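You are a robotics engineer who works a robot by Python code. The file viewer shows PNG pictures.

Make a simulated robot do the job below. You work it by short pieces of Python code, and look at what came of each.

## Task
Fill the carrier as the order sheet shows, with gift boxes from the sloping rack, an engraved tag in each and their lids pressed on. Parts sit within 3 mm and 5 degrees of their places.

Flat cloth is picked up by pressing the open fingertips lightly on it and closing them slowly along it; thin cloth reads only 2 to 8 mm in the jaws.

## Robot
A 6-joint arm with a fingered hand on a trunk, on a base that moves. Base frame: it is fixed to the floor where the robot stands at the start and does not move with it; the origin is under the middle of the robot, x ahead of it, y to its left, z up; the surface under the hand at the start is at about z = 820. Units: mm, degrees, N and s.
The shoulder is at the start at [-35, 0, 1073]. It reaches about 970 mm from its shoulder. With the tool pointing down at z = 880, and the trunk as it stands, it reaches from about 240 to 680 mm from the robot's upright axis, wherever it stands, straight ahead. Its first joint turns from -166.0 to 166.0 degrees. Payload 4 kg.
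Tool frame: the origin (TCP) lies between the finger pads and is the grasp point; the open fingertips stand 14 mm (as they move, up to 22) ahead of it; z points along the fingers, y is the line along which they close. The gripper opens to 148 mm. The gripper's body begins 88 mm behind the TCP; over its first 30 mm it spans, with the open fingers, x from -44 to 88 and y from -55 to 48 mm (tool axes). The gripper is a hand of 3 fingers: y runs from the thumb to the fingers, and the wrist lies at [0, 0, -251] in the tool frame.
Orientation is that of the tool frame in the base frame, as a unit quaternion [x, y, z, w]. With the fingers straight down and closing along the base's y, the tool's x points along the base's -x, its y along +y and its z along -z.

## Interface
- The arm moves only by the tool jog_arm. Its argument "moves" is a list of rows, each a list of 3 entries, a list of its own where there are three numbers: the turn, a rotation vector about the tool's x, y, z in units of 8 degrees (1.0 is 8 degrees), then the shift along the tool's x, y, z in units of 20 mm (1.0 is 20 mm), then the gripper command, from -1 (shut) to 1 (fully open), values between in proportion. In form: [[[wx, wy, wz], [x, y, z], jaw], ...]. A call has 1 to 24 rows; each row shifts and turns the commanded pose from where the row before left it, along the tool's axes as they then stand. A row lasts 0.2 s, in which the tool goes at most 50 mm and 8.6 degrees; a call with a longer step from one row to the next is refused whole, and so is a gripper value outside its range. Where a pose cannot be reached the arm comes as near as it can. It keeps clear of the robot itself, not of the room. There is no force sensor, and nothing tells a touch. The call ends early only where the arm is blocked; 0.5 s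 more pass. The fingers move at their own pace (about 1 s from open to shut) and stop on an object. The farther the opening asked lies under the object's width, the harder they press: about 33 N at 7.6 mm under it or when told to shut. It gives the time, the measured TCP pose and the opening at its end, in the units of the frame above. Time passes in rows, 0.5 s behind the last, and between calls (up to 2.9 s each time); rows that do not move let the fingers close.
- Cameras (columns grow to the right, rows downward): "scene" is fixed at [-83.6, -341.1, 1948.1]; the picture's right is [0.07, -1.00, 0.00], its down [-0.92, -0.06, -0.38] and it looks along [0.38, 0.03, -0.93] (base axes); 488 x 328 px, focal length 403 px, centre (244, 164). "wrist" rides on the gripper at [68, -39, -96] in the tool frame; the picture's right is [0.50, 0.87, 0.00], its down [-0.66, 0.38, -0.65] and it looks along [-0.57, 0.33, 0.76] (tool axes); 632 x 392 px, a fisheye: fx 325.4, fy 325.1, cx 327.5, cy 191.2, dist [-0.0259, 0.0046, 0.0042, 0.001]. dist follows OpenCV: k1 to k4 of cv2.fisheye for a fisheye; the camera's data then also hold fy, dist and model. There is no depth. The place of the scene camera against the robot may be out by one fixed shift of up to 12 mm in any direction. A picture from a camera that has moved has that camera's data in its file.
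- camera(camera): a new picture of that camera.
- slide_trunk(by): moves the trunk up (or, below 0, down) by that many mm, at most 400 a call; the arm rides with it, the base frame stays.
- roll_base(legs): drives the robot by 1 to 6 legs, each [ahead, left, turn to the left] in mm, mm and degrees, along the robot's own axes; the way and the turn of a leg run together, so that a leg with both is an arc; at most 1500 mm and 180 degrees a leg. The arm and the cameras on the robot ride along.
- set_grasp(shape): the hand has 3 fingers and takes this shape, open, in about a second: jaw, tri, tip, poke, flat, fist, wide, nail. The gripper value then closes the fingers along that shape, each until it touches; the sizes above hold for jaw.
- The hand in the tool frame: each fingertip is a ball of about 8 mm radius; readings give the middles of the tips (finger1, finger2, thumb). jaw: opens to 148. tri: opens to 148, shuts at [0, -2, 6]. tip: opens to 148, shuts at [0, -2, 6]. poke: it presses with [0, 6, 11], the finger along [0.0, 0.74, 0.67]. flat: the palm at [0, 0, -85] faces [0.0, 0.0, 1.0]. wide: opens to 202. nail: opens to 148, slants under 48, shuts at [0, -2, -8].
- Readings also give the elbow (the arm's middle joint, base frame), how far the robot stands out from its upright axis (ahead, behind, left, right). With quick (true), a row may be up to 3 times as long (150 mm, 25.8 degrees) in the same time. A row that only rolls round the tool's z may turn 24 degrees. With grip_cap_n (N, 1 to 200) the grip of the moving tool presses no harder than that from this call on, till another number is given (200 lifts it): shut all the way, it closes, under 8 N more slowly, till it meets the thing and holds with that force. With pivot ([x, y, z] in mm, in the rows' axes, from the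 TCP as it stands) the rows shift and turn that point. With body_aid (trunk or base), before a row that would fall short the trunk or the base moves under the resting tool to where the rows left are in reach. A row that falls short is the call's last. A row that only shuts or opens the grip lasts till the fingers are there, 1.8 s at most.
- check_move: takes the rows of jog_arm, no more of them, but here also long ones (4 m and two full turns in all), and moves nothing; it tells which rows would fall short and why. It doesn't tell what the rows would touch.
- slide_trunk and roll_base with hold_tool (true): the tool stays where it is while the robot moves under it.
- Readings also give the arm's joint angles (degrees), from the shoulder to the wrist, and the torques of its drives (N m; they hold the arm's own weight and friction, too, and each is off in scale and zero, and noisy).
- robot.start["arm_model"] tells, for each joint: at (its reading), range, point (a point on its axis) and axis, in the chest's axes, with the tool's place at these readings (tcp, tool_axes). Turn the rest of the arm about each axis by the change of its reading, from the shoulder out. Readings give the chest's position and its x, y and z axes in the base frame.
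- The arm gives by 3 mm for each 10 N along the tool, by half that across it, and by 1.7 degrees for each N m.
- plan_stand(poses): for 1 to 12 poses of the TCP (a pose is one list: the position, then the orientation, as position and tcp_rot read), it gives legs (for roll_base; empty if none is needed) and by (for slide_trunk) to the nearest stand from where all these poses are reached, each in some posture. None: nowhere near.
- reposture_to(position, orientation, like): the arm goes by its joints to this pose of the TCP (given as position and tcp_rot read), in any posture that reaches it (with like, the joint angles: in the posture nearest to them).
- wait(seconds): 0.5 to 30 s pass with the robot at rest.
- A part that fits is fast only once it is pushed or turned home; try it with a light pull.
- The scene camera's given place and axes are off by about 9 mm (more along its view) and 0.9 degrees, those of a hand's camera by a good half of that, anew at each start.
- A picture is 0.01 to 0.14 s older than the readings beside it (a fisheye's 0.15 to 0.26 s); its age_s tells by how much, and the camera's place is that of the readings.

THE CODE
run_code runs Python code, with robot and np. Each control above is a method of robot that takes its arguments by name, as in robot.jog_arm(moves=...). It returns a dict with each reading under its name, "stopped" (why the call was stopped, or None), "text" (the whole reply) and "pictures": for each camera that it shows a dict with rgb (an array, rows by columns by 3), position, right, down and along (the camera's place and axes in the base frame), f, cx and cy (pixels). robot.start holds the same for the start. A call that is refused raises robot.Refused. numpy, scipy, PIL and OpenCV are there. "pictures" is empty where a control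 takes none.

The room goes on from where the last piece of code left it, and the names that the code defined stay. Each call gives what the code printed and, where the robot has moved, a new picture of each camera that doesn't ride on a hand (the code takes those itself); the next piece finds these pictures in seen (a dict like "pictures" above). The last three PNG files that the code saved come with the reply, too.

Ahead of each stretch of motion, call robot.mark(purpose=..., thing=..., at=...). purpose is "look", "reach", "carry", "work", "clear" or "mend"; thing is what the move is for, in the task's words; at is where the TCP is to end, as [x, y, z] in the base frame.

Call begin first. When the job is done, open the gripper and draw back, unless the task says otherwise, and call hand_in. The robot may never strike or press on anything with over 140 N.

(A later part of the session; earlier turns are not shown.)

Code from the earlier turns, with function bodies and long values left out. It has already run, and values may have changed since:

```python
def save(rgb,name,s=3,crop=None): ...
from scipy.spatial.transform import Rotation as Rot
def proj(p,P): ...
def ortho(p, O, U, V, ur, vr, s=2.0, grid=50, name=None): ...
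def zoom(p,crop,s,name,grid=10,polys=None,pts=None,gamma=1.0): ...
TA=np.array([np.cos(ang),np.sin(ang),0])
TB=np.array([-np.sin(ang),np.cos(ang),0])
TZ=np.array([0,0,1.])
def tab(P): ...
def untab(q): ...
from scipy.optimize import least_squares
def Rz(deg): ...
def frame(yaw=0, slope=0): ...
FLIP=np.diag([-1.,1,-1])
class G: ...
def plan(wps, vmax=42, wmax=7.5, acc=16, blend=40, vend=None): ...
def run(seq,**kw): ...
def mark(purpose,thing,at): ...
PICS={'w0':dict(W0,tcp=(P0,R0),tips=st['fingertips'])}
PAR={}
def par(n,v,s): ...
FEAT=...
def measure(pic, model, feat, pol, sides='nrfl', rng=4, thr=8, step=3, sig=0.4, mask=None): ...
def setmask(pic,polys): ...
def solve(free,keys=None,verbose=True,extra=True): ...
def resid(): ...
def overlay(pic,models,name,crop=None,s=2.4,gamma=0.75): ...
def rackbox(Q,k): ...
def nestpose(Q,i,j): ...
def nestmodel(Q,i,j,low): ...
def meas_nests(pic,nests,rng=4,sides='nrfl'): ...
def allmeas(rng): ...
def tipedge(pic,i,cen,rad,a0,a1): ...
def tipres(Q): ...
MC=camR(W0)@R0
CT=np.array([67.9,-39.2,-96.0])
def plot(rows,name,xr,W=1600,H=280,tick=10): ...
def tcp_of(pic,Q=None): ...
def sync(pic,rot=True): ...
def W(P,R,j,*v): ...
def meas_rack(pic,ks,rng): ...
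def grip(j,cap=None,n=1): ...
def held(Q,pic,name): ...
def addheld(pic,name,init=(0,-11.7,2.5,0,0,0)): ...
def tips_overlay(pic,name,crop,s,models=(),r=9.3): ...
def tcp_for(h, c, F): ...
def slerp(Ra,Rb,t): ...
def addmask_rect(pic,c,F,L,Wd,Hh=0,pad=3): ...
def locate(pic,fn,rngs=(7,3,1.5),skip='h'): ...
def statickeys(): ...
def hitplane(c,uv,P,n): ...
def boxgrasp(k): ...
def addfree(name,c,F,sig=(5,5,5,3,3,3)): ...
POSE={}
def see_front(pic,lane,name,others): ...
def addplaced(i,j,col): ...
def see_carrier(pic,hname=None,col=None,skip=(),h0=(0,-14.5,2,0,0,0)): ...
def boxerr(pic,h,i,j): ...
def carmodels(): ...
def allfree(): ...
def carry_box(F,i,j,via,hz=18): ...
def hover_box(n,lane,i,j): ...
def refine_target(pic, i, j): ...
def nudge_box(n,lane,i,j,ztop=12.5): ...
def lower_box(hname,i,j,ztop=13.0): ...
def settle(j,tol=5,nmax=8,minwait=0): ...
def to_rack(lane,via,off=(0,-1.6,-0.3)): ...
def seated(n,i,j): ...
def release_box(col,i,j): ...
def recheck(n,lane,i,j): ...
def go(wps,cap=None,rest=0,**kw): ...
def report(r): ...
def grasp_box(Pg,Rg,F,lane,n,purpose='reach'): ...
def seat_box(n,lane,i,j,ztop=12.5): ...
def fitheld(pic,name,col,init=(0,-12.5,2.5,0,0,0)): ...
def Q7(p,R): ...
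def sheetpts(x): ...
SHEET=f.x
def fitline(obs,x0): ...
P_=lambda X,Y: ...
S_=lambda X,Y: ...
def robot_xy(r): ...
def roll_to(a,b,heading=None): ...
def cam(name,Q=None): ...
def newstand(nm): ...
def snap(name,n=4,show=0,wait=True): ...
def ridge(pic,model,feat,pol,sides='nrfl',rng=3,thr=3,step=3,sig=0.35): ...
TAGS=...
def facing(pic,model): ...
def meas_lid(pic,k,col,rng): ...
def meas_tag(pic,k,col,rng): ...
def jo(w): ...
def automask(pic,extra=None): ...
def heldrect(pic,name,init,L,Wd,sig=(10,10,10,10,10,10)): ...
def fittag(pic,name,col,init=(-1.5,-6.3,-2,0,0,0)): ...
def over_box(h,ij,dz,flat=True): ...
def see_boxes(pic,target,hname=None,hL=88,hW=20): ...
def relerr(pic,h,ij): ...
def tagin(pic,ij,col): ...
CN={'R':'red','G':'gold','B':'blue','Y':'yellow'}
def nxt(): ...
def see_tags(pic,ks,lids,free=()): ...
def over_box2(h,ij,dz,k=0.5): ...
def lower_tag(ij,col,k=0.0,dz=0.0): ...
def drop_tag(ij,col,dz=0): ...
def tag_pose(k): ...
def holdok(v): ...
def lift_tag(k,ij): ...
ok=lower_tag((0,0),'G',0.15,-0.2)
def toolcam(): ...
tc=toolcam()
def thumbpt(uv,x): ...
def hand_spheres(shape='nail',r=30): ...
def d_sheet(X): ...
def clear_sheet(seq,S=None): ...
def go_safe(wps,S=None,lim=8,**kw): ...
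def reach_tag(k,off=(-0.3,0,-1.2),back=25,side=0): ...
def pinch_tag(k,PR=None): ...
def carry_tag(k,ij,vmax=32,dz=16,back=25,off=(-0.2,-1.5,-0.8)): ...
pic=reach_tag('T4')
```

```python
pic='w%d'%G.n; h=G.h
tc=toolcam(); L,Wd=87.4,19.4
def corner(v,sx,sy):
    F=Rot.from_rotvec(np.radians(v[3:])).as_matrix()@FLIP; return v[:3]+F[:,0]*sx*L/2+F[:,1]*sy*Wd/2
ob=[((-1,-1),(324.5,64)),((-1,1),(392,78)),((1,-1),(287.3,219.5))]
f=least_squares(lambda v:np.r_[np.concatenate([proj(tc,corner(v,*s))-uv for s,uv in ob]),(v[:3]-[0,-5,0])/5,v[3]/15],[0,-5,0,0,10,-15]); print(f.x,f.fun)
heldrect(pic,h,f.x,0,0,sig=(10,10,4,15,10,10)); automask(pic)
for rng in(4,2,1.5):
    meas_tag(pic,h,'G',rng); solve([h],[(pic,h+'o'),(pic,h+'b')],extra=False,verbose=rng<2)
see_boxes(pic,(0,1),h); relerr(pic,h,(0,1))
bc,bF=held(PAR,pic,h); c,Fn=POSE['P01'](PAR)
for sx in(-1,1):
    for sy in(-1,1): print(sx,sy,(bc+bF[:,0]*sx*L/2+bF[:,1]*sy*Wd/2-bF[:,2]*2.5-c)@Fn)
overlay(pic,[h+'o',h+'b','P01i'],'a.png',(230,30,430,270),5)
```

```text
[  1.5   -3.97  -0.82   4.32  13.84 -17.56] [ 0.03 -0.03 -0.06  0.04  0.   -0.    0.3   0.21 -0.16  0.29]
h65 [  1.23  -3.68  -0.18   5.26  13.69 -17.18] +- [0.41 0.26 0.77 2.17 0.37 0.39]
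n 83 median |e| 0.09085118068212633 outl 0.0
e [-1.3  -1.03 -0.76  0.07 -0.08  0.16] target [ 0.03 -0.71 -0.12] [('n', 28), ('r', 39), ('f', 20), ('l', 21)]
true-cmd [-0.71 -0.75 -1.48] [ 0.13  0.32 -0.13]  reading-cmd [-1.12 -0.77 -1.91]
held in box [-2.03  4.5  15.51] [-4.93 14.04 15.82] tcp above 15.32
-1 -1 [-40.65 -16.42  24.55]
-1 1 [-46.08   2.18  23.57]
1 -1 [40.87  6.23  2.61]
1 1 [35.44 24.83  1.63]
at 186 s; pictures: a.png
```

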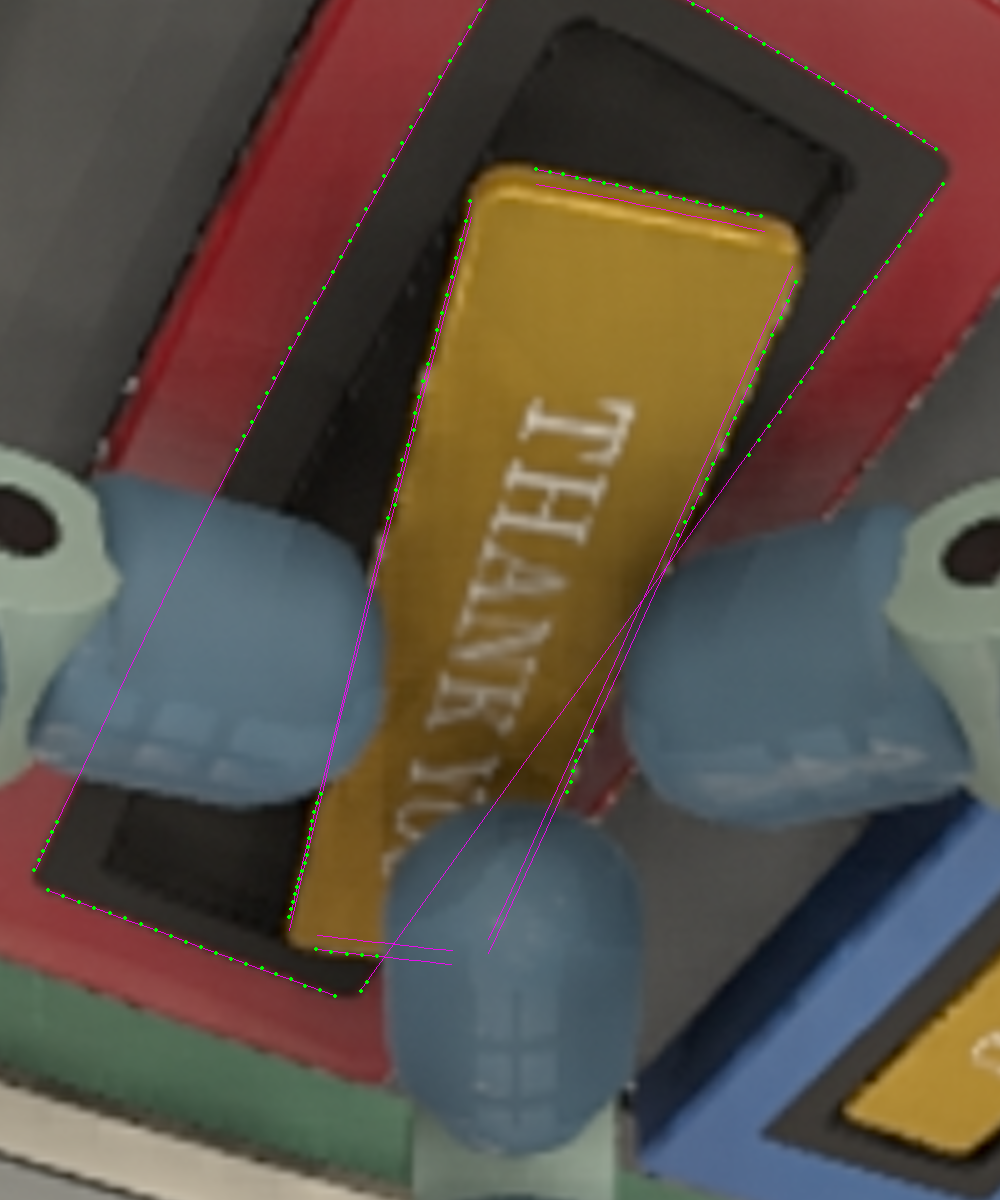

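```python
c,Fn=POSE['P01'](PAR); bc,bF=held(PAR,'w%d'%G.n,G.h)
Ft=Fn@Rot.from_rotvec(np.radians([-3,3,0])).as_matrix()
P1,R1=tcp_for(PAR[G.h],bc+TZ*1,slerp(bF,Fn@Rz(15.8),0.5)); P2,R2=tcp_for(PAR[G.h],c+TZ*12,Ft)
mark('mend','gold tag',P2)
go([W(P1,R1,-1),W(P2,R2,-1)],vmax=5,wmax=2.5,acc=4,blend=5)
pic=nxt(); snap(pic); h='h'+pic[1:]; heldrect(pic,h,PAR[G.h],0,0,sig=(10,10,3,10,10,10))
for rng in(7,3,1.5):
    meas_tag(pic,h,'G',rng); solve([h],[(pic,h+'o'),(pic,h+'b')],extra=False,verbose=rng<2)
G.h=h; see_boxes(pic,(0,1),h); relerr(pic,h,(0,1))
overlay(pic,[h+'o',h+'b','P01i'],'a.png',(200,0,460,290),4)
```

```text
t 188.8  tab [ 466.41 -100.12  858.9 ] err [-0.88 -0.48  0.05] grip 18.9 [[13.2, 10.3, -7.7], [-9.5, 6.2, -9.6], [0.2, -20.6, -8.4]] tau [0.21, -17.92, -0.58, -4.8, -0.1, -0.07, -0.17]
h66 [ -0.15  -3.86  -1.     6.46  14.17 -15.72] +- [0.49 0.35 0.91 2.13 0.42 0.49]
n 74 median |e| 0.240790728280329 outl 0.10810810810810811
e [-1.68 -1.62 -1.04 -0.03 -0.06  0.05] target [ 0.01 -0.71 -0.13] [('n', 34), ('r', 35), ('l', 21)]
true-cmd [-0.76 -1.09 -1.39] [0.   0.01 0.04]  reading-cmd [-0.79 -0.44  0.05]
held in box [ 1.07 -0.91 13.13] [-4.08  3.34 -1.37] tcp above 12.35
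at 189 s; pictures: scene, a.png
```

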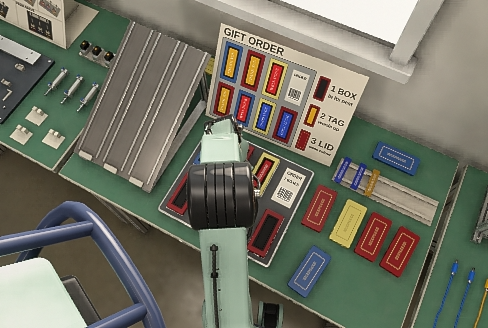

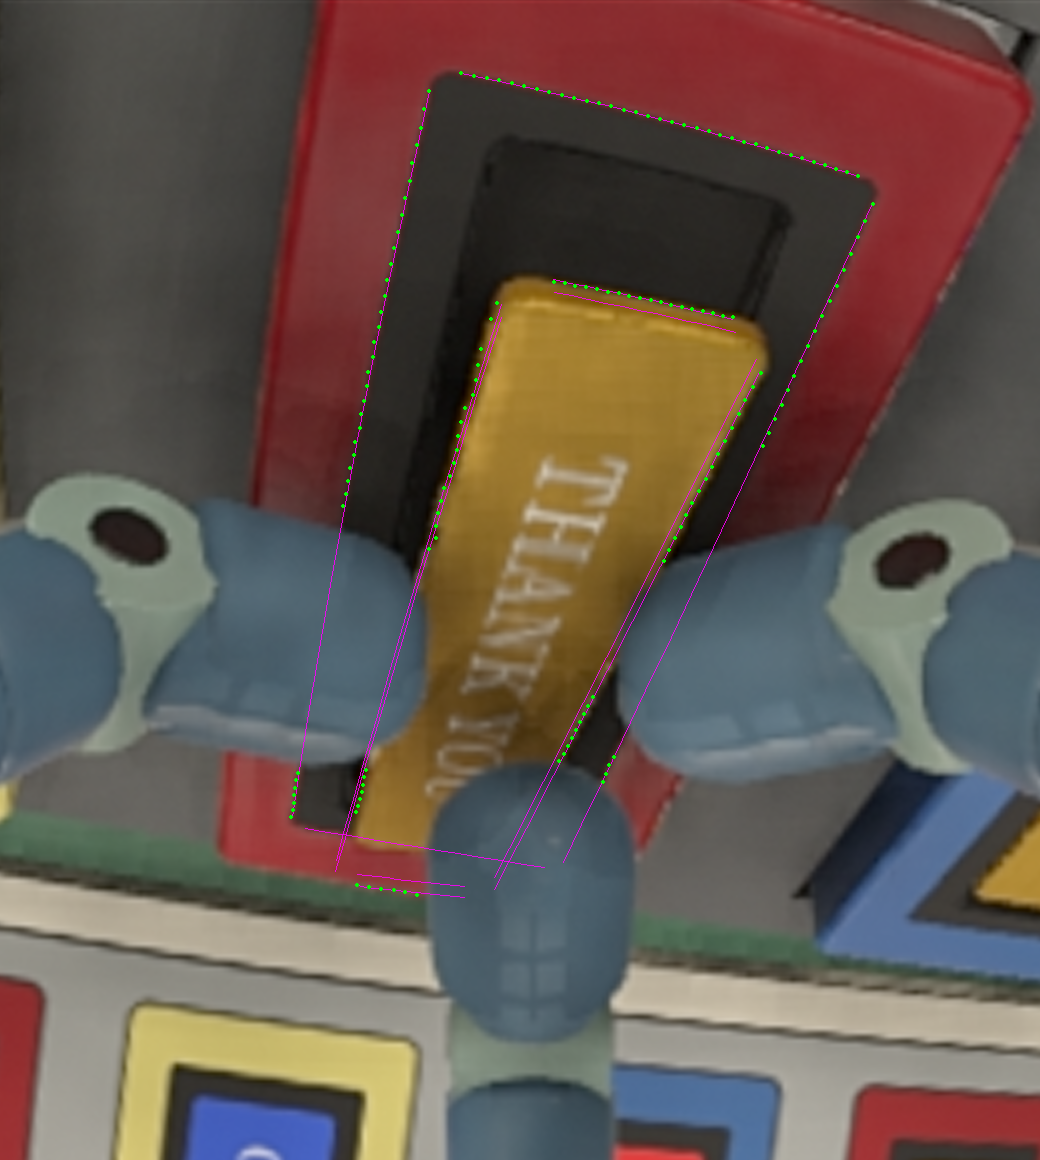

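```python
FEAT['gold']=lambda a:(a[...,1]-a[...,2])*1.3
pic='w%d'%G.n; h=G.h
def cornerfit(ob,x0):
    f=least_squares(lambda v:np.r_[np.concatenate([proj(tc,corner(v,*s))-uv for s,uv in ob]),(v[:3]-x0[:3])/3,(v[3]-x0[3])/10],x0); return f.x
v=cornerfit([((-1,-1),(324.3,70.5)),((-1,1),(393.5,83)),((1,-1),(288.3,211.5))],PAR['h65']); print(v)
heldrect(pic,h,v,0,0,sig=(10,10,3,10,10,10)); automask(pic)
for rng in(3,2,1.5):
    meas_tag(pic,h,'G',rng); solve([h],[(pic,h+'o'),(pic,h+'b')],extra=False,verbose=rng<2)
see_boxes(pic,(0,1),h); relerr(pic,h,(0,1))
def corners(pic,h,ij):
    bc,bF=held(PAR,pic,h); c,Fn=POSE['P%d%d'%ij](PAR)
    for sx in(-1,1):
        for sy in(-1,1): print(sx,sy,(bc+bF[:,0]*sx*L/2+bF[:,1]*sy*Wd/2-bF[:,2]*2.5-c)@Fn)
corners(pic,h,(0,1))
overlay(pic,[h+'o',h+'b','P01i'],'a.png',(200,0,460,290),4)
```

```text
[  2.    -4.11  -0.19   7.15  18.48 -17.82]
h66 [  1.52  -3.77   0.41   6.76  18.76 -17.22] +- [0.45 0.3  0.83 1.83 0.35 0.43]
n 77 median |e| 0.12207503594003961 outl 0.012987012987012988
e [-1.7  -1.59 -1.06 -0.05 -0.08  0.05] target [ 0.   -0.71 -0.13] [('n', 34), ('r', 35), ('f', 3), ('l', 21)]
true-cmd [-0.76 -1.08 -1.38] [-0.01 -0.02  0.04]  reading-cmd [-0.79 -0.44  0.05]
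held in box [-0.19 -0.34 11.45] [-3.87  7.87  0.22] tcp above 12.36
-1 -1 [-43.73 -10.16  15.61]
-1 1 [-43.9    9.2   14.31]
1 -1 [ 42.84 -10.22   3.64]
1 1 [42.68  9.13  2.34]
at 189 s; pictures: a.png
```

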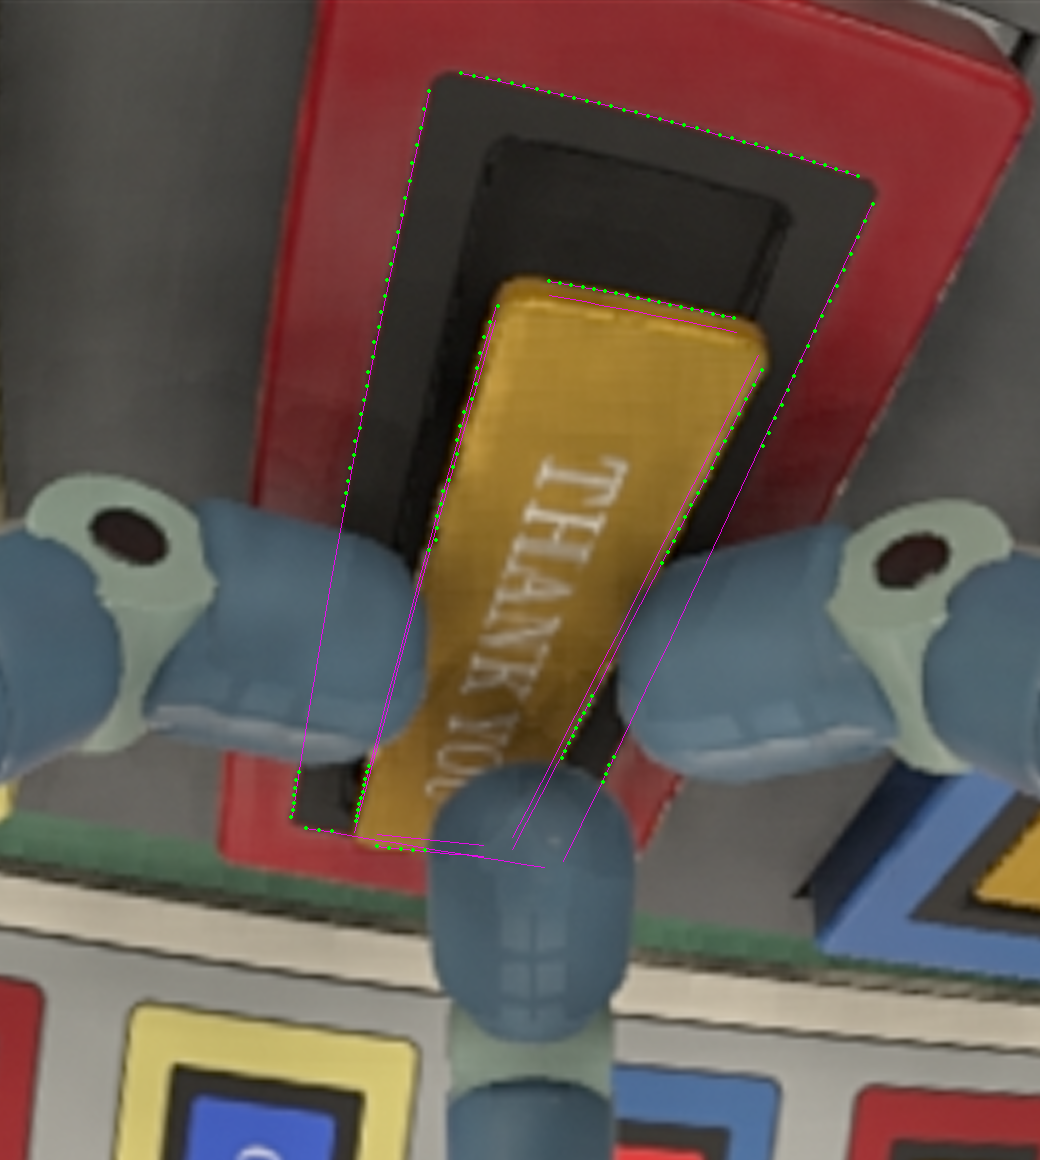

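```python
P,R=tcp_of('w%d'%G.n); tips=np.array(G.last['fingertips']); low=(P+tips@R.T)[:,2].min()-9.2-POSE['P01'](PAR)[0][2]; print('lowest tip above box',low)
d=TA*0.3+TB*0.4
run([(G.P+d-TZ*low*t,G.R,-1) for t in(0.3,0.65,1.0)])
pic=nxt(); snap(pic); h='h'+pic[1:]; heldrect(pic,h,PAR[G.h],0,0,sig=(10,10,3,10,10,10))
for rng in(7,3,1.5):
    meas_tag(pic,h,'G',rng); solve([h],[(pic,h+'o'),(pic,h+'b')],extra=False,verbose=rng<2)
G.h=h; see_boxes(pic,(0,1),h); e,r=relerr(pic,h,(0,1)); corners(pic,h,(0,1))
overlay(pic,[h+'o',h+'b','P01i'],'b.png',(200,0,460,290),3.3)
if abs(e[0])<1.8 and abs(e[1])<1.5 and abs(r[2])<2: print(drop_tag((0,1),'G'))
```

```text
lowest tip above box 8.785200811191316
t 190.3  tab [466.27 -99.31 848.4 ] err [-1.32 -0.06 -1.67] grip 18.9 [[13.2, 10.3, -7.7], [-9.5, 6.2, -9.6], [0.2, -20.6, -8.4]] tau [-0.11, -18.01, -0.63, -4.21, -0.24, -0.24, -0.11]
h67 [  4.54  -3.55   2.19   2.63   9.84 -16.16] +- [3.69 1.22 1.92 4.17 2.39 0.66]
n 63 median |e| 0.15416109171393996 outl 0.031746031746031744
e [-1.91 -1.48 -0.02 -0.08 -0.1   0.15] target [-0.01 -0.71 -0.15] [('n', 36), ('r', 36), ('f', 11), ('l', 17)]
true-cmd [-1.31 -1.12 -1.73] [ 0.01 -0.03  0.05]  reading-cmd [-1.32 -0.06 -1.57]
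held in box [-2.85  1.11 -0.  ] [-0.99 -1.53 -0.66] tcp above 3.23
-1 -1 [-46.58  -8.15  -3.5 ]
-1 1 [-46.35  11.25  -3.84]
1 -1 [40.79 -9.13 -1.16]
1 1 [41.01 10.27 -1.5 ]
at 191 s; pictures: scene, b.png
```

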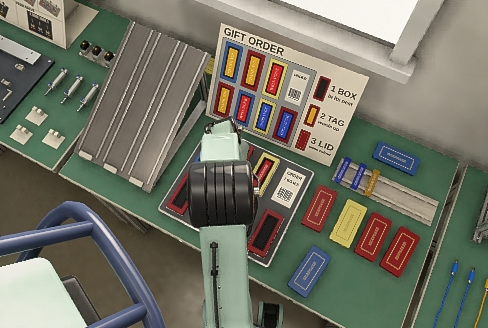

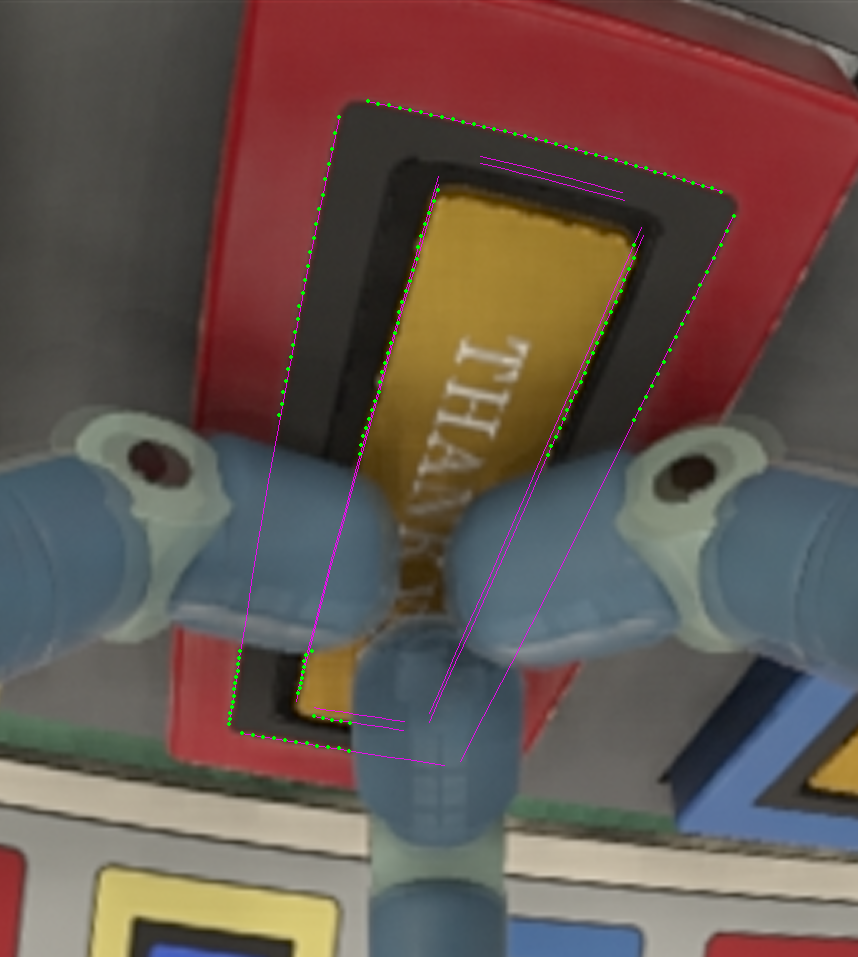

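```python
mark('clear','gold tag',G.P+TZ*30)
run([(G.P+TZ*4,G.R,-1),(G.P+TZ*10,G.R,jo(44)),(G.P+TZ*14,G.R,jo(44))]); settle(jo(44),tol=4)
pic=nxt(); snap(pic); see_boxes(pic,(0,1)); v=tagin(pic,(0,1),'G')
overlay(pic,['I01o','I01b','P01i'],'a.png',(200,0,460,290),4)
```

```text
t 192.6  tab [ 466.9 -101.   863.1] err [-0.69 -1.76 -0.97] grip 46.5 [[26.6, 15.5, -7.8], [-26.3, 14.7, -8.0], [-0.1, -30.6, -8.3]] tau [-0.16, -17.93, -0.57, -4.7, -0.1, -0.05, -0.19]
  t 193.1 42.1 [[26.6, 15.5, -7.8], [-26.3, 14.7, -8.0], [-0.1, -30.6, -8.3]] dz -1.0
e [-2.48 -1.56 -0.29  0.02 -0.17  0.07] target [-0.01 -0.71 -0.14] [('n', 32), ('r', 52), ('f', 19), ('l', 60)]
true-cmd [-0.54 -0.83 -0.63] [ 0.01 -0.02  0.06]  reading-cmd [-0.6  -1.72 -0.97]
I01 [ 1.34  1.31 -0.92  0.41  0.76 -0.12] +- [0.6  0.21 0.87 1.78 0.58 0.25]
n 141 median |e| 0.11356485162865304 outl 0.0
at 194 s; pictures: scene, a.png
```

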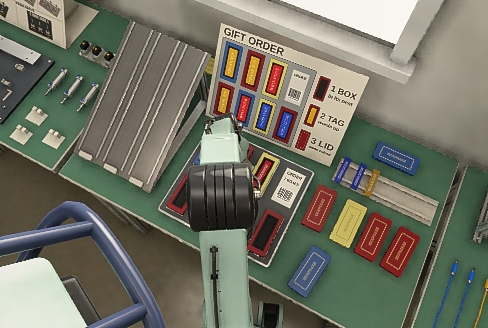

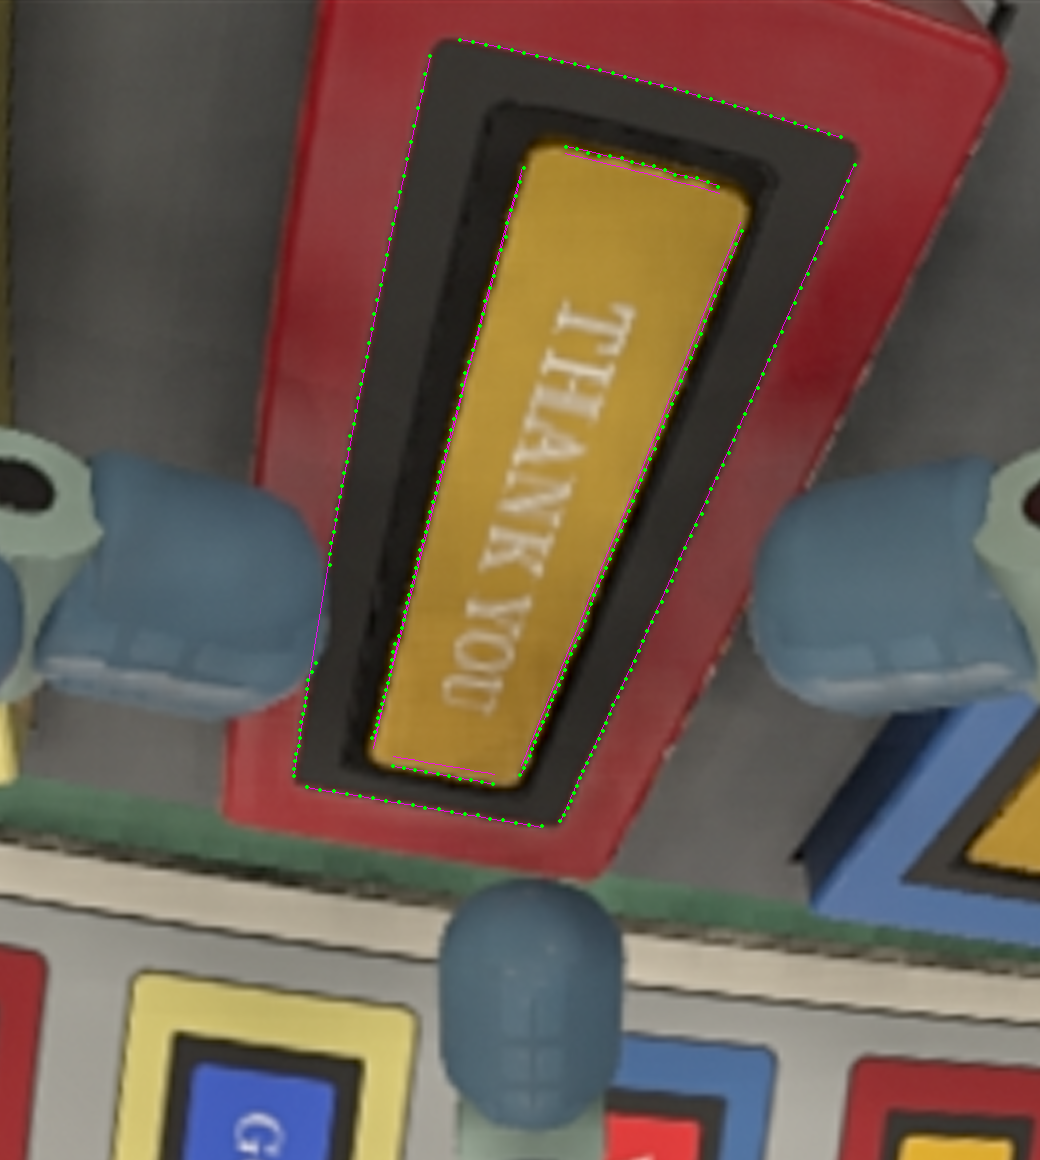

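```python
def tag_pose(k):
    c,F=POSE[k](PAR); P=c+F[:,1]*6.0; t=tab(P); mid=572.4+(t[1]+649)*0.028
    P=P+F[:,0]*np.clip(mid-t[0],-3,3); P[2]=830.6; return P,F@FLIP
def depth(v):
    F=Rot.from_rotvec(np.radians(v[3:])).as_matrix(); out=[]
    for t,s in zip(G.last['fingertips'],(1,1,-1)):
        x=(t[0]-v[0]); out.append((v[:3]+F@np.array([x,s*9.7,0]))[2]-t[2])
    print('edge below tip centres',np.round(out,1)); return np.array(out)
G.tags.remove('T4')
pic=reach_tag('T3'); G.pT3=pic
save(PICS[pic]['rgb'],'c.png',2)
if pinch_tag('T3'):
    depth(PAR[G.h]); ok=lift_tag('T3',(1,0)); d=depth(PAR[G.h]); print(ok)
```

```text
sheet clearance 33.8
t 197.0  tab [ 579.72 -479.84  846.6 ] err [ 2.28  0.06 -1.2 ] grip 42.4 [[26.6, 15.5, -7.8], [-26.3, 14.7, -8.0], [-0.1, -30.6, -8.3]] tau [2.1, -21.34, -0.63, -5.77, -0.24, 0.0, -0.11]
T3 [ 579.54 -485.92   -0.52] e [-0.14 -0.41 -1.01 -0.05  0.03  0.03]
true-cmd [-0.19  0.42 -1.13] [ 0.03 -0.05 -0.37]  reading-cmd [ 2.37  0.1  -1.  ]
t 199.7  tab [ 578.22 -480.92  831.  ] err [ 0.9  -0.61 -0.73] grip 25.8 [[15.2, 10.4, -8.4], [-16.0, 10.1, -9.0], [0.0, -21.9, -9.0]] tau [2.32, -21.6, -0.51, -4.83, -0.13, 0.03, -0.15]
h70 [-3.41 -5.64 -3.74 -7.35  0.38 -0.33] +- [0.31 0.29 0.71 1.73 0.64 0.27]
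n 119 median |e| 0.14777235102153827 outl 0.008403361344537815
grip 24.4 [[14.3, 10.0, -9.3], [-13.9, 9.9, -10.7], [0.0, -21.0, -7.9]]
edge below tip centres [4.2 5.8 5.4]
t 201.1  tab [ 577.66 -481.38  848.1 ] err [ 0.33 -1.07 -0.63] grip 23.6 [[13.9, 8.6, -10.1], [-14.1, 9.0, -10.6], [0.0, -21.0, -7.9]] tau [2.58, -22.26, -0.56, -5.01, -0.13, -0.02, -0.2]
h71 [-3.01 -6.27 -4.28 -8.96  0.77 -0.07] +- [0.29 0.26 0.66 1.89 0.6  0.25]
n 116 median |e| 0.15962933085043657 outl 0.008620689655172414
grip 23.6 [[13.9, 8.6, -10.1], [-14.1, 9.0, -10.6], [0.0, -21.0, -7.9]]
edge below tip centres [4.1 5.  5.1]
True
at 202 s; pictures: scene, c.png, a.png, b.png
```

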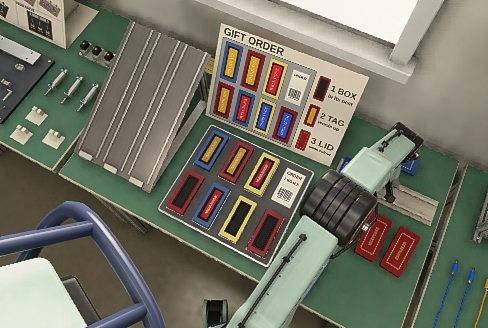

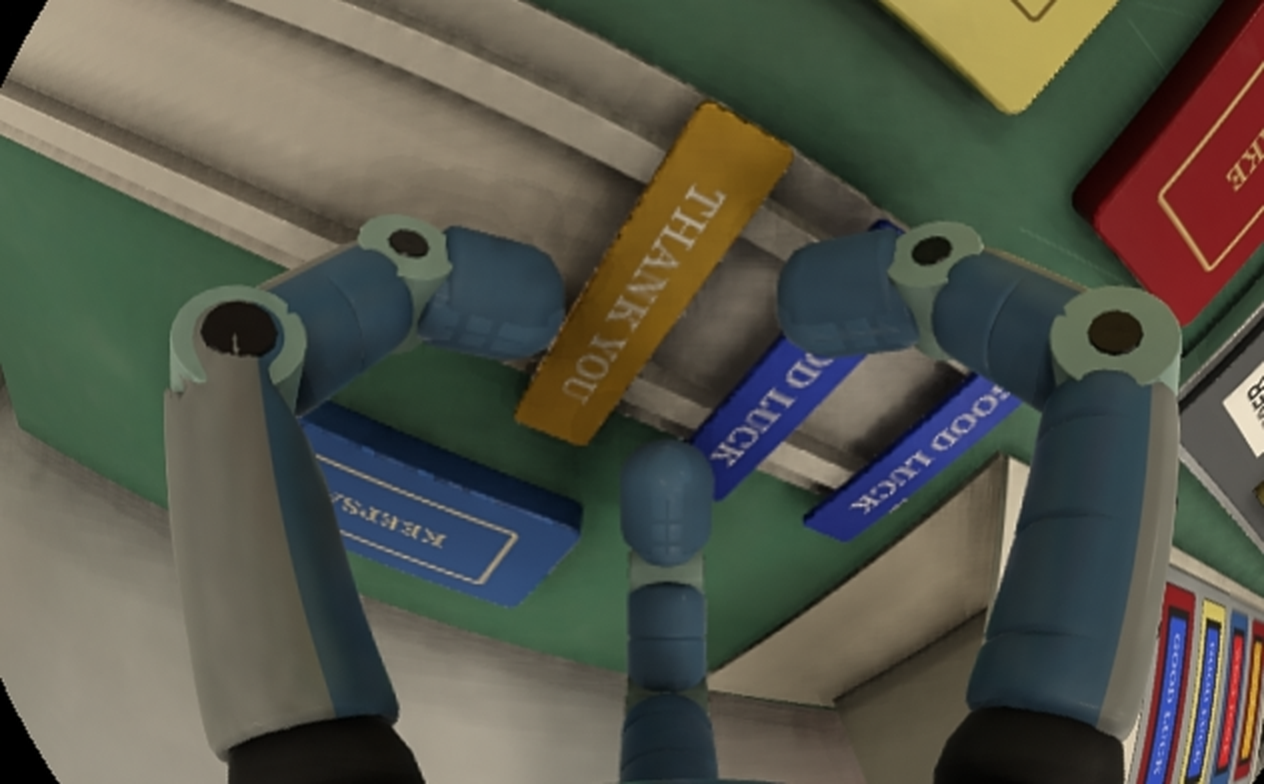

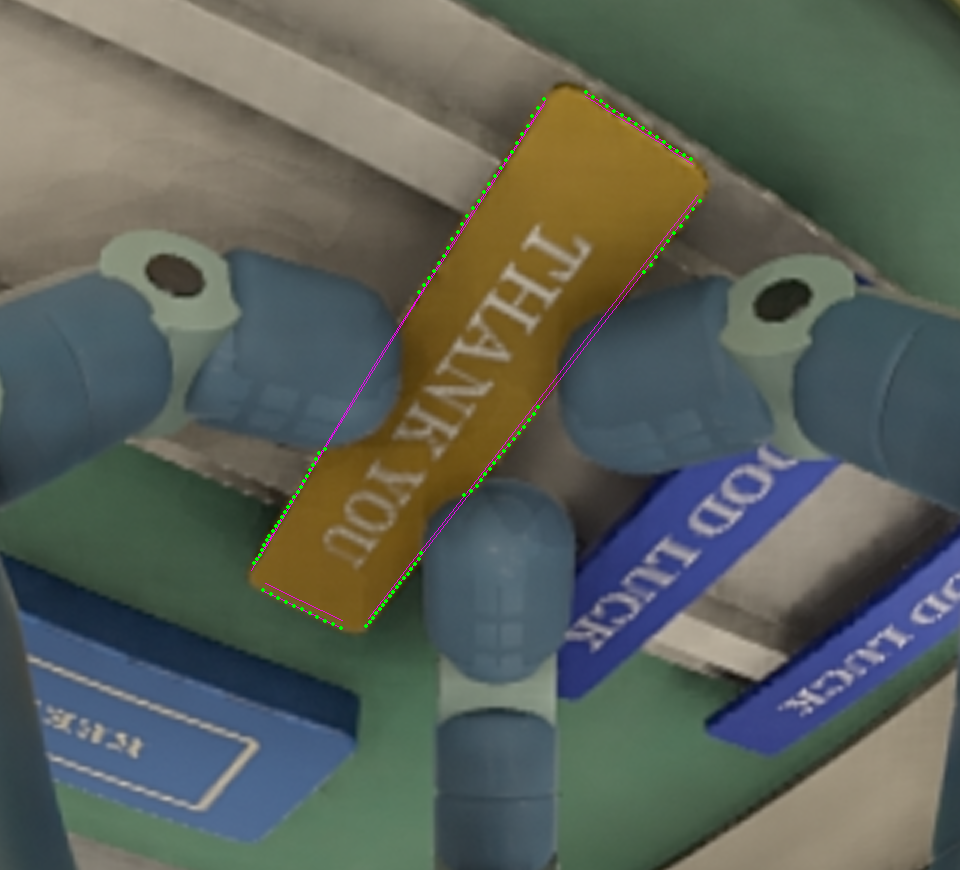

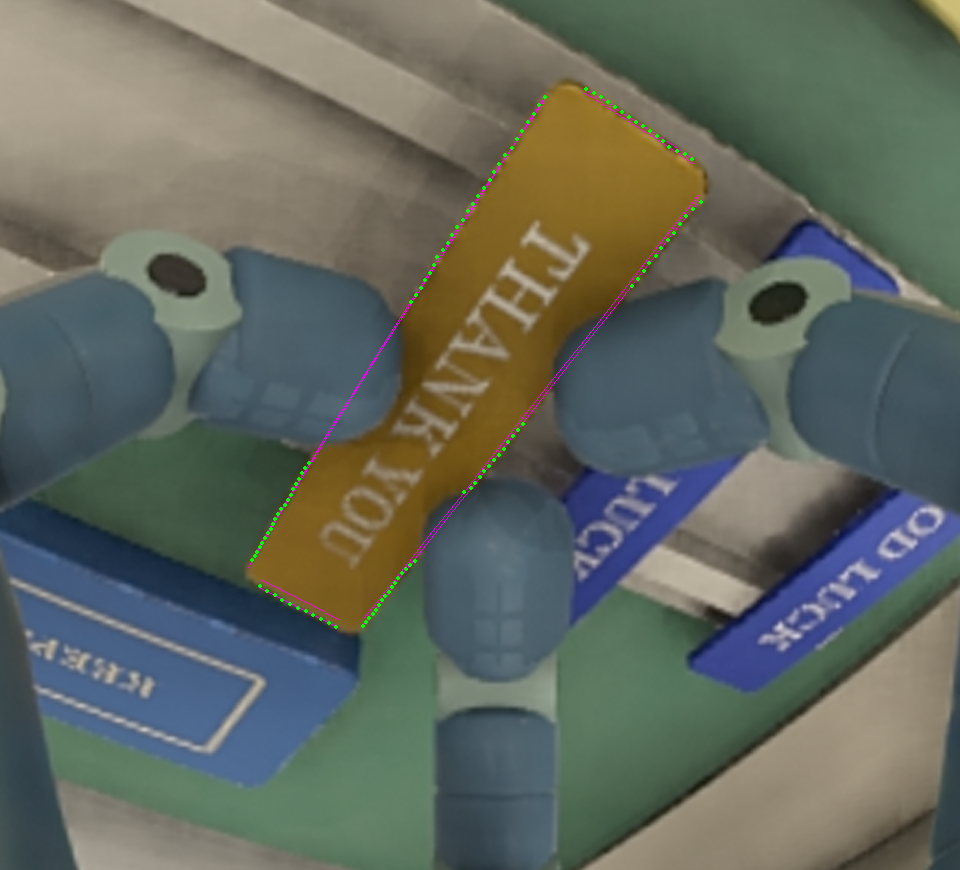

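```python
def place_tag(k,ij,**kw):
    h0=PAR[G.h].copy(); e,r=carry_tag(k,ij,**kw); v=PAR[G.h]
    if not(holdok(v) and np.abs(v-h0)[:2].max()<1.5 and abs(v[5]-h0[5])<2): print('hold changed'); return False
    if not lower_tag(ij,TAGS[k][1],0.15,-0.2): print('not centred'); return False
    return drop_tag(ij,TAGS[k][1])
print(place_tag('T3',(1,0)))
```

```text
sheet clearance 48.9
t 206.5  tab [312.27  -7.94 859.8 ] err [-0.43 -1.44 -2.11] grip 20.7 [[13.6, 9.1, -9.3], [-12.4, 8.7, -10.1], [-0.5, -20.6, -6.7]] tau [-0.5, -17.09, -0.49, -3.93, -0.04, -0.09, -0.18]
h72 [ -2.84  -6.91  -4.45 -16.27   1.5   -0.17] +- [0.24 0.19 0.53 1.84 0.49 0.17]
n 118 median |e| 0.14639721430551667 outl 0.0
e [-0.59 -3.03  0.6  -0.   -0.13  0.16] target [ 0.62 -1.24  0.  ] [('n', 28), ('r', 39), ('f', 5), ('l', 6)]
true-cmd [ 0.6  -1.97 -0.92] [-0.15  0.01  0.27]  reading-cmd [-0.39 -1.53 -2.01]
held in box [ 0.69 -1.06 20.34] [16.12  1.54  0.37] tcp above 15.88
t 208.1  tab [311.46  -6.33 846.8 ] err [-0.63 -0.74 -0.66] grip 20.7 [[13.6, 9.1, -9.3], [-12.4, 8.7, -10.1], [-0.5, -20.6, -6.7]] tau [-0.88, -16.91, -0.46, -3.78, -0.12, -0.05, -0.12]
h73 [ -2.96  -6.88  -4.45 -16.9    1.59  -0.19] +- [0.25 0.19 0.54 1.79 0.49 0.17]
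n 118 median |e| 0.16533214488038295 outl 0.0
e [-1.98 -3.1  -0.26  0.06 -0.12  0.29] target [ 0.61 -1.25 -0.  ] [('n', 31), ('r', 47), ('f', 8), ('l', 22)]
true-cmd [ 0.41 -1.61 -0.85] [0.15 0.09 0.15]  reading-cmd [-0.63 -0.74 -0.66]
held in box [-0.09  0.36  6.2 ] [14.76  1.41 -0.1 ] tcp above 1.49
t 209.5  tab [311.46  -6.33 846.9 ] err [-0.63 -0.74 -0.56] grip 46.3 [[25.0, 14.5, -7.7], [-26.4, 15.3, -7.9], [0.2, -29.4, -8.4]] tau [-1.02, -17.12, -0.52, -4.04, -0.13, 0.04, -0.12]
e [-1.96 -3.09 -0.32  0.05 -0.12  0.29] target [ 0.61 -1.25 -0.  ] [('n', 31), ('r', 52), ('f', 21), ('l', 43)]
true-cmd [ 0.42 -1.6  -0.81] [0.15 0.09 0.16]  reading-cmd [-0.63 -0.74 -0.56]
I10 [ 0.23  0.41  1.91 10.46  0.94 -1.21] +- [0.31 0.27 0.74 2.04 0.67 0.26]
n 169 median |e| 0.14045169712764868 outl 0.0
False
at 210 s; pictures: scene, a.png
```

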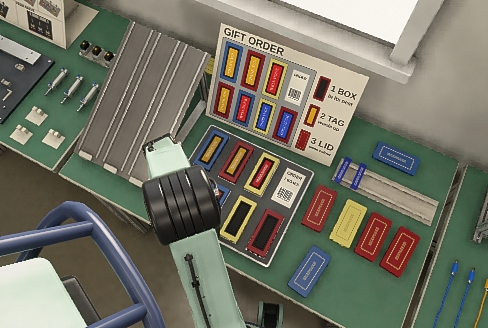

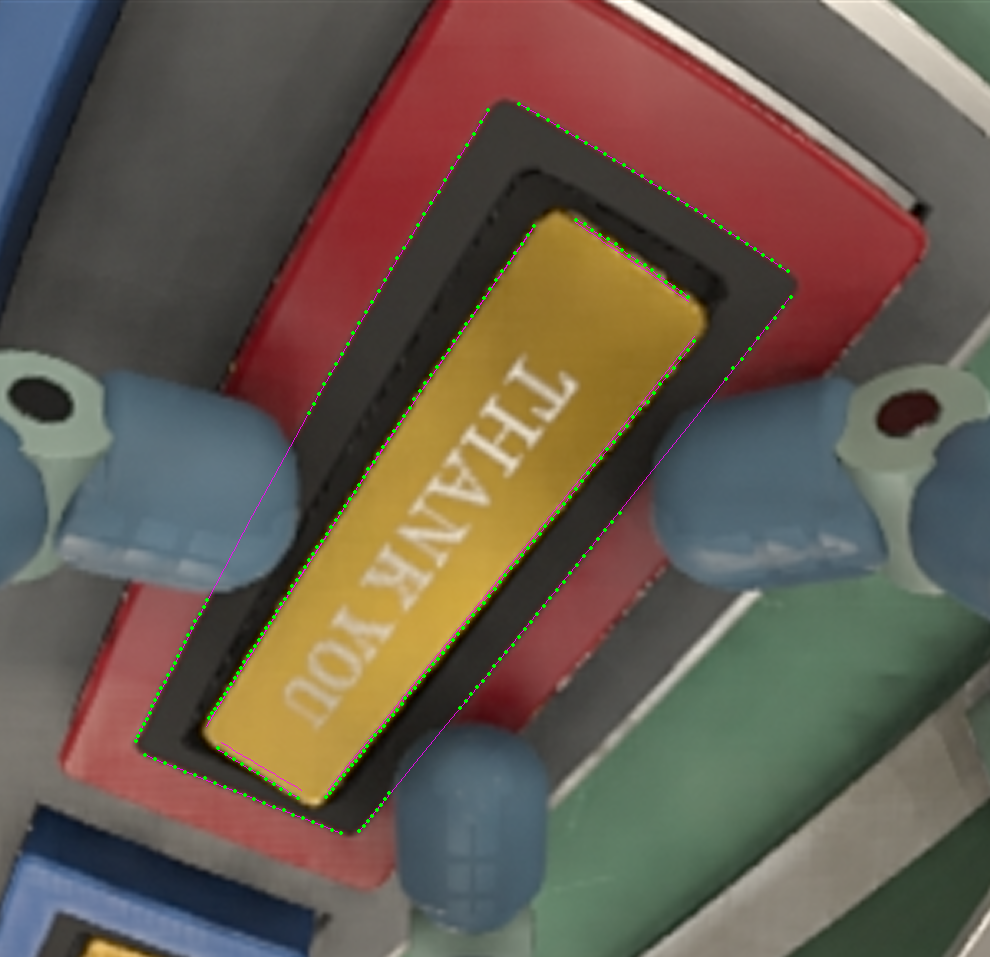

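```python
r=robot.wait(seconds=0.5); G.last=r
pic=nxt(); snap(pic,wait=False); see_boxes(pic,(1,0)); v=tagin(pic,(1,0),'G')
c,F=POSE['P10'](PAR); q=cam(pic); q['rgb']=255*(np.clip(q['rgb'],0,255)/255)**0.55
ortho(q,c,-F[:,1],-F[:,0],(-30,30),(-58,58),10,2,'a.png'); print((q['position']-c)@F)
c,F=POSE['P00'](PAR); q=cam('w61'); q['rgb']=255*(np.clip(q['rgb'],0,255)/255)**0.55
ortho(q,c,-F[:,1],-F[:,0],(-30,30),(-58,58),10,2,'b.png'); print((q['position']-c)@F)
```

```text
e [-1.97 -3.08 -0.33  0.05 -0.12  0.29] target [ 0.61 -1.26 -0.  ] [('n', 31), ('r', 52), ('f', 21), ('l', 43)]
true-cmd [ 0.42 -1.6  -0.82] [0.15 0.08 0.15]  reading-cmd [-0.63 -0.74 -0.56]
I10 [ 0.22  0.41  1.92 10.31  0.97 -1.2 ] +- [0.31 0.27 0.74 2.04 0.67 0.26]
n 169 median |e| 0.1390452726039328 outl 0.0
[-67.77 -28.53  99.99]
[-67.32 -26.83  99.71]
at 211 s; pictures: scene, a.png, b.png
```

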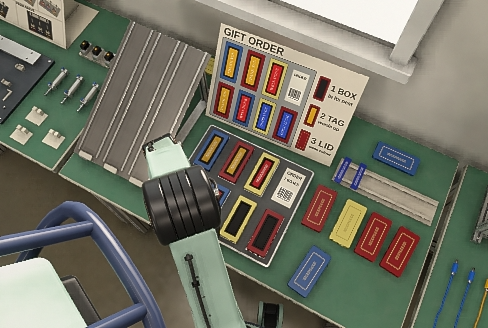

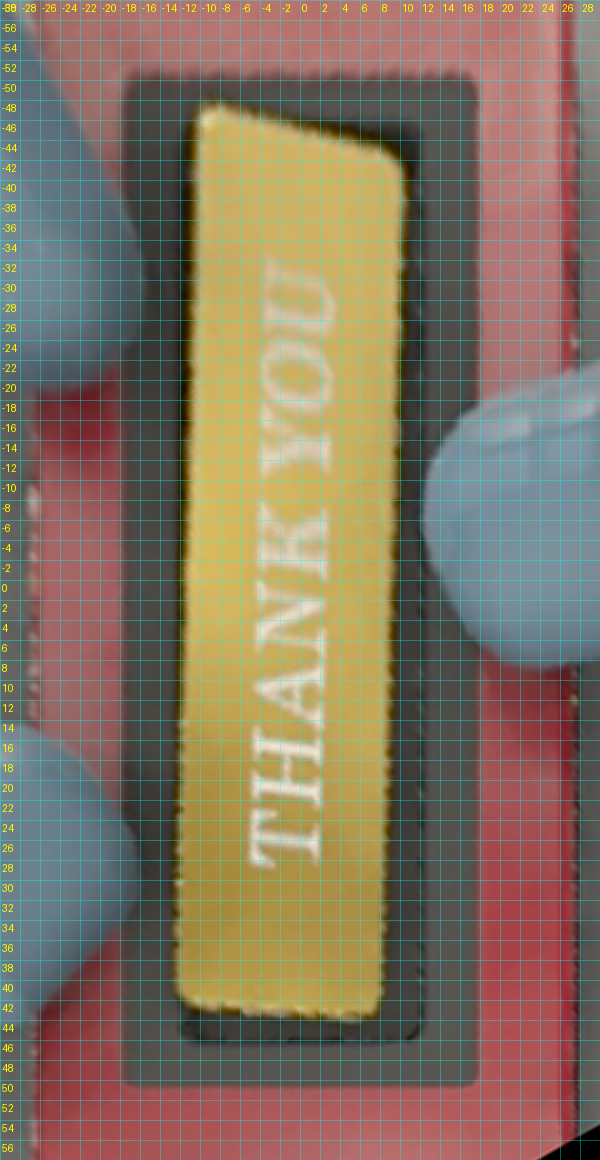

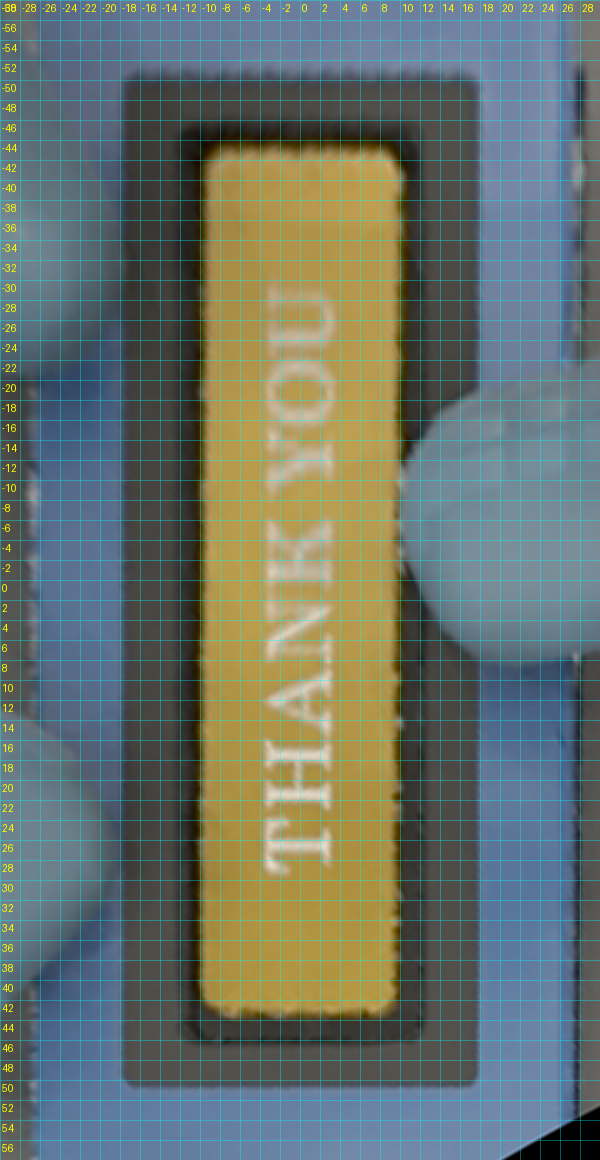

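```python
c,F=POSE['P10'](PAR)
mark('mend','gold tag',G.P-F[:,1]*6.5)
run([(G.P-F[:,1]*d,G.R,G.j) for d in(2,4,5.3,6.5)])
pic=nxt(); snap(pic); see_boxes(pic,(1,0)); v=tagin(pic,(1,0),'G')
overlay(pic,['I10o','I10b','P10i'],'a.png',(190,0,490,290),3.3)
```

```text
t 211.7  tab [312.77 -12.85 845.6 ] err [ 0.84 -0.76 -1.86] grip 46.7 [[25.0, 14.5, -7.7], [-26.4, 15.3, -7.9], [0.2, -29.4, -8.4]] tau [-0.27, -16.2, -0.53, -3.57, -0.1, 0.03, -0.17]
e [-1.05 -1.5   0.11 -0.01 -0.05  0.16] target [ 0.6  -1.26 -0.  ] [('n', 31), ('r', 56), ('f', 21), ('l', 24)]
true-cmd [ 0.73 -1.03 -1.42] [0.21 0.07 0.16]  reading-cmd [ 0.84 -0.76 -1.86]
I10 [ 0.66  0.7  -1.56  0.53  0.07 -0.38] +- [0.37 0.34 0.94 1.64 0.83 0.36]
n 154 median |e| 0.1033318054364395 outl 0.0
at 212 s; pictures: scene, a.png
```

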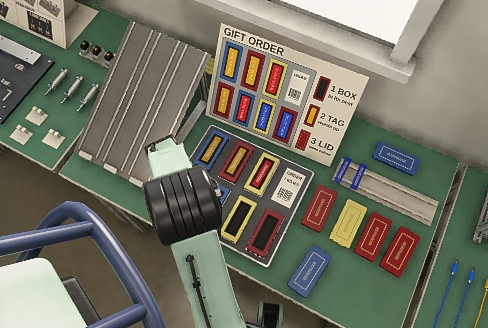

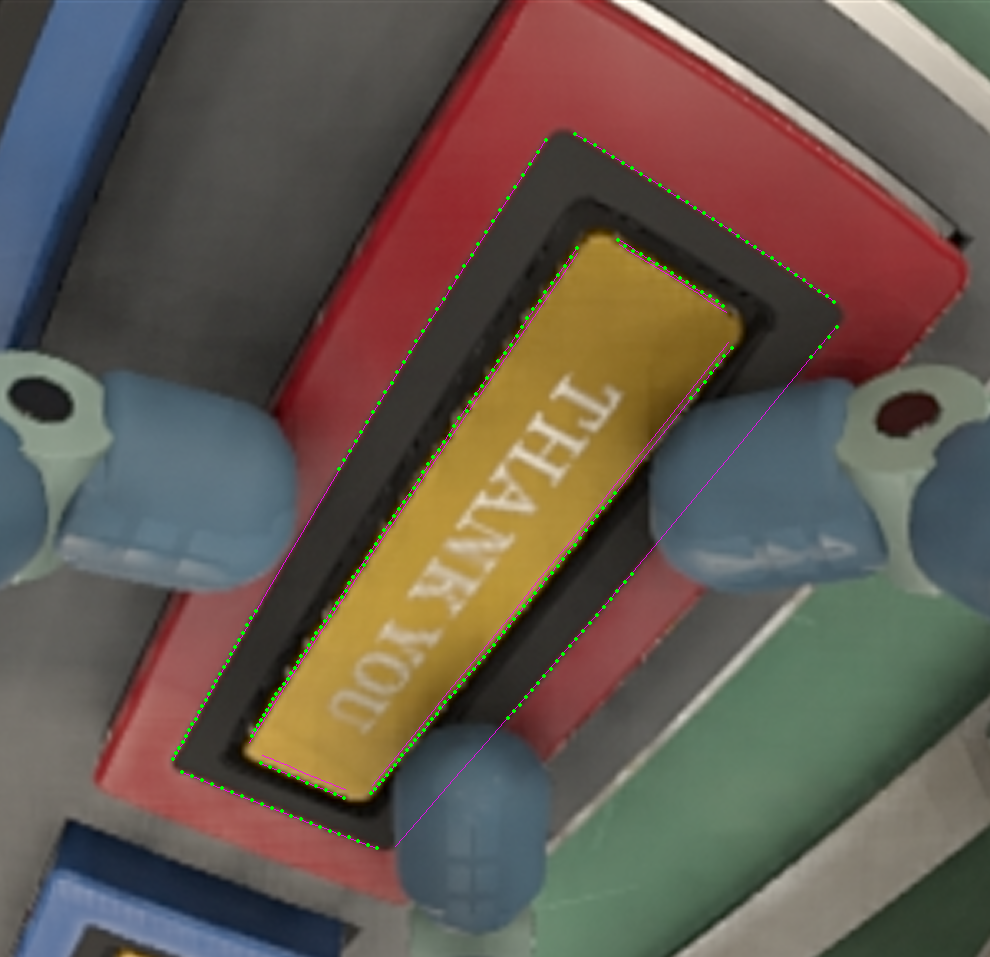

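```python
def over_box2(h,ij,dz,k=0.5):
    c,F=POSE['P%d%d'%ij](PAR); hh=np.array(h,float).copy(); c=c-F[:,1]*np.clip(-hh[3]*0.06,0,0.9); hh[3:5]*=k
    P,R=tcp_for(hh,c,F)
    tips=np.array(G.last['fingertips']); low=(tips@R.T)[:,2].min()-9.2
    P[2]=c[2]+dz-low; return P,R
G.tags.remove('T3')
pic=reach_tag('T2'); G.pT2=pic
save(PICS[pic]['rgb'],'c.png',2.3)
if pinch_tag('T2'):
    depth(PAR[G.h]); ok=lift_tag('T2',(1,2)); d=depth(PAR[G.h]); print(ok)
```

```text
sheet clearance 32.1
t 215.9  tab [ 579.72 -438.72  845.8 ] err [ 0.43 -0.74 -2.  ] grip 46.4 [[25.0, 14.5, -7.7], [-26.4, 15.3, -7.9], [0.2, -29.4, -8.4]] tau [1.89, -22.15, -0.66, -5.1, -0.12, -0.08, -0.15]
T2 [ 581.81 -444.02   -1.19] e [ 0.6  -1.57 -0.18 -0.04 -0.03 -0.02]
true-cmd [-0.47 -0.6  -1.06] [-0.32 -0.03 -0.05]  reading-cmd [ 0.3  -0.68 -1.6 ]
t 219.0  tab [ 579.38 -436.69  831.1 ] err [-0.02  0.66 -0.56] grip 23.6 [[11.3, 7.3, -8.2], [-18.2, 9.9, -9.1], [-0.2, -23.0, -8.2]] tau [2.14, -20.19, -0.42, -4.67, -0.27, -0.1, -0.09]
h78 [-3.66 -7.75 -3.32 -0.43  0.23 -3.05] +- [0.31 0.25 0.71 1.61 0.6  0.26]
n 117 median |e| 0.11853654789962276 outl 0.0
grip 20.8 [[5.4, 7.1, -8.3], [-18.0, 10.8, -8.4], [-0.1, -24.1, -7.0]]
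edge below tip centres [4.9 5.1 3.7]
t 220.4  tab [ 578.67 -438.31  847.5 ] err [-0.74 -0.95 -1.16] grip 18.2 [[4.8, 5.7, -9.7], [-13.1, 7.7, -10.1], [0.5, -23.3, -7.0]] tau [2.22, -22.22, -0.65, -5.34, -0.19, 0.03, -0.13]
h79 [ -4.26  -8.97  -4.39 -10.28  -1.86  -0.78] +- [0.28 0.25 0.64 2.01 0.62 0.24]
n 125 median |e| 0.18904575086996178 outl 0.0
grip 17.8 [[4.8, 5.7, -9.7], [-13.1, 7.7, -10.1], [0.5, -23.3, -7.0]]
edge below tip centres [3.9 3.7 4.5]
True
at 221 s; pictures: scene, c.png, a.png, b.png
```

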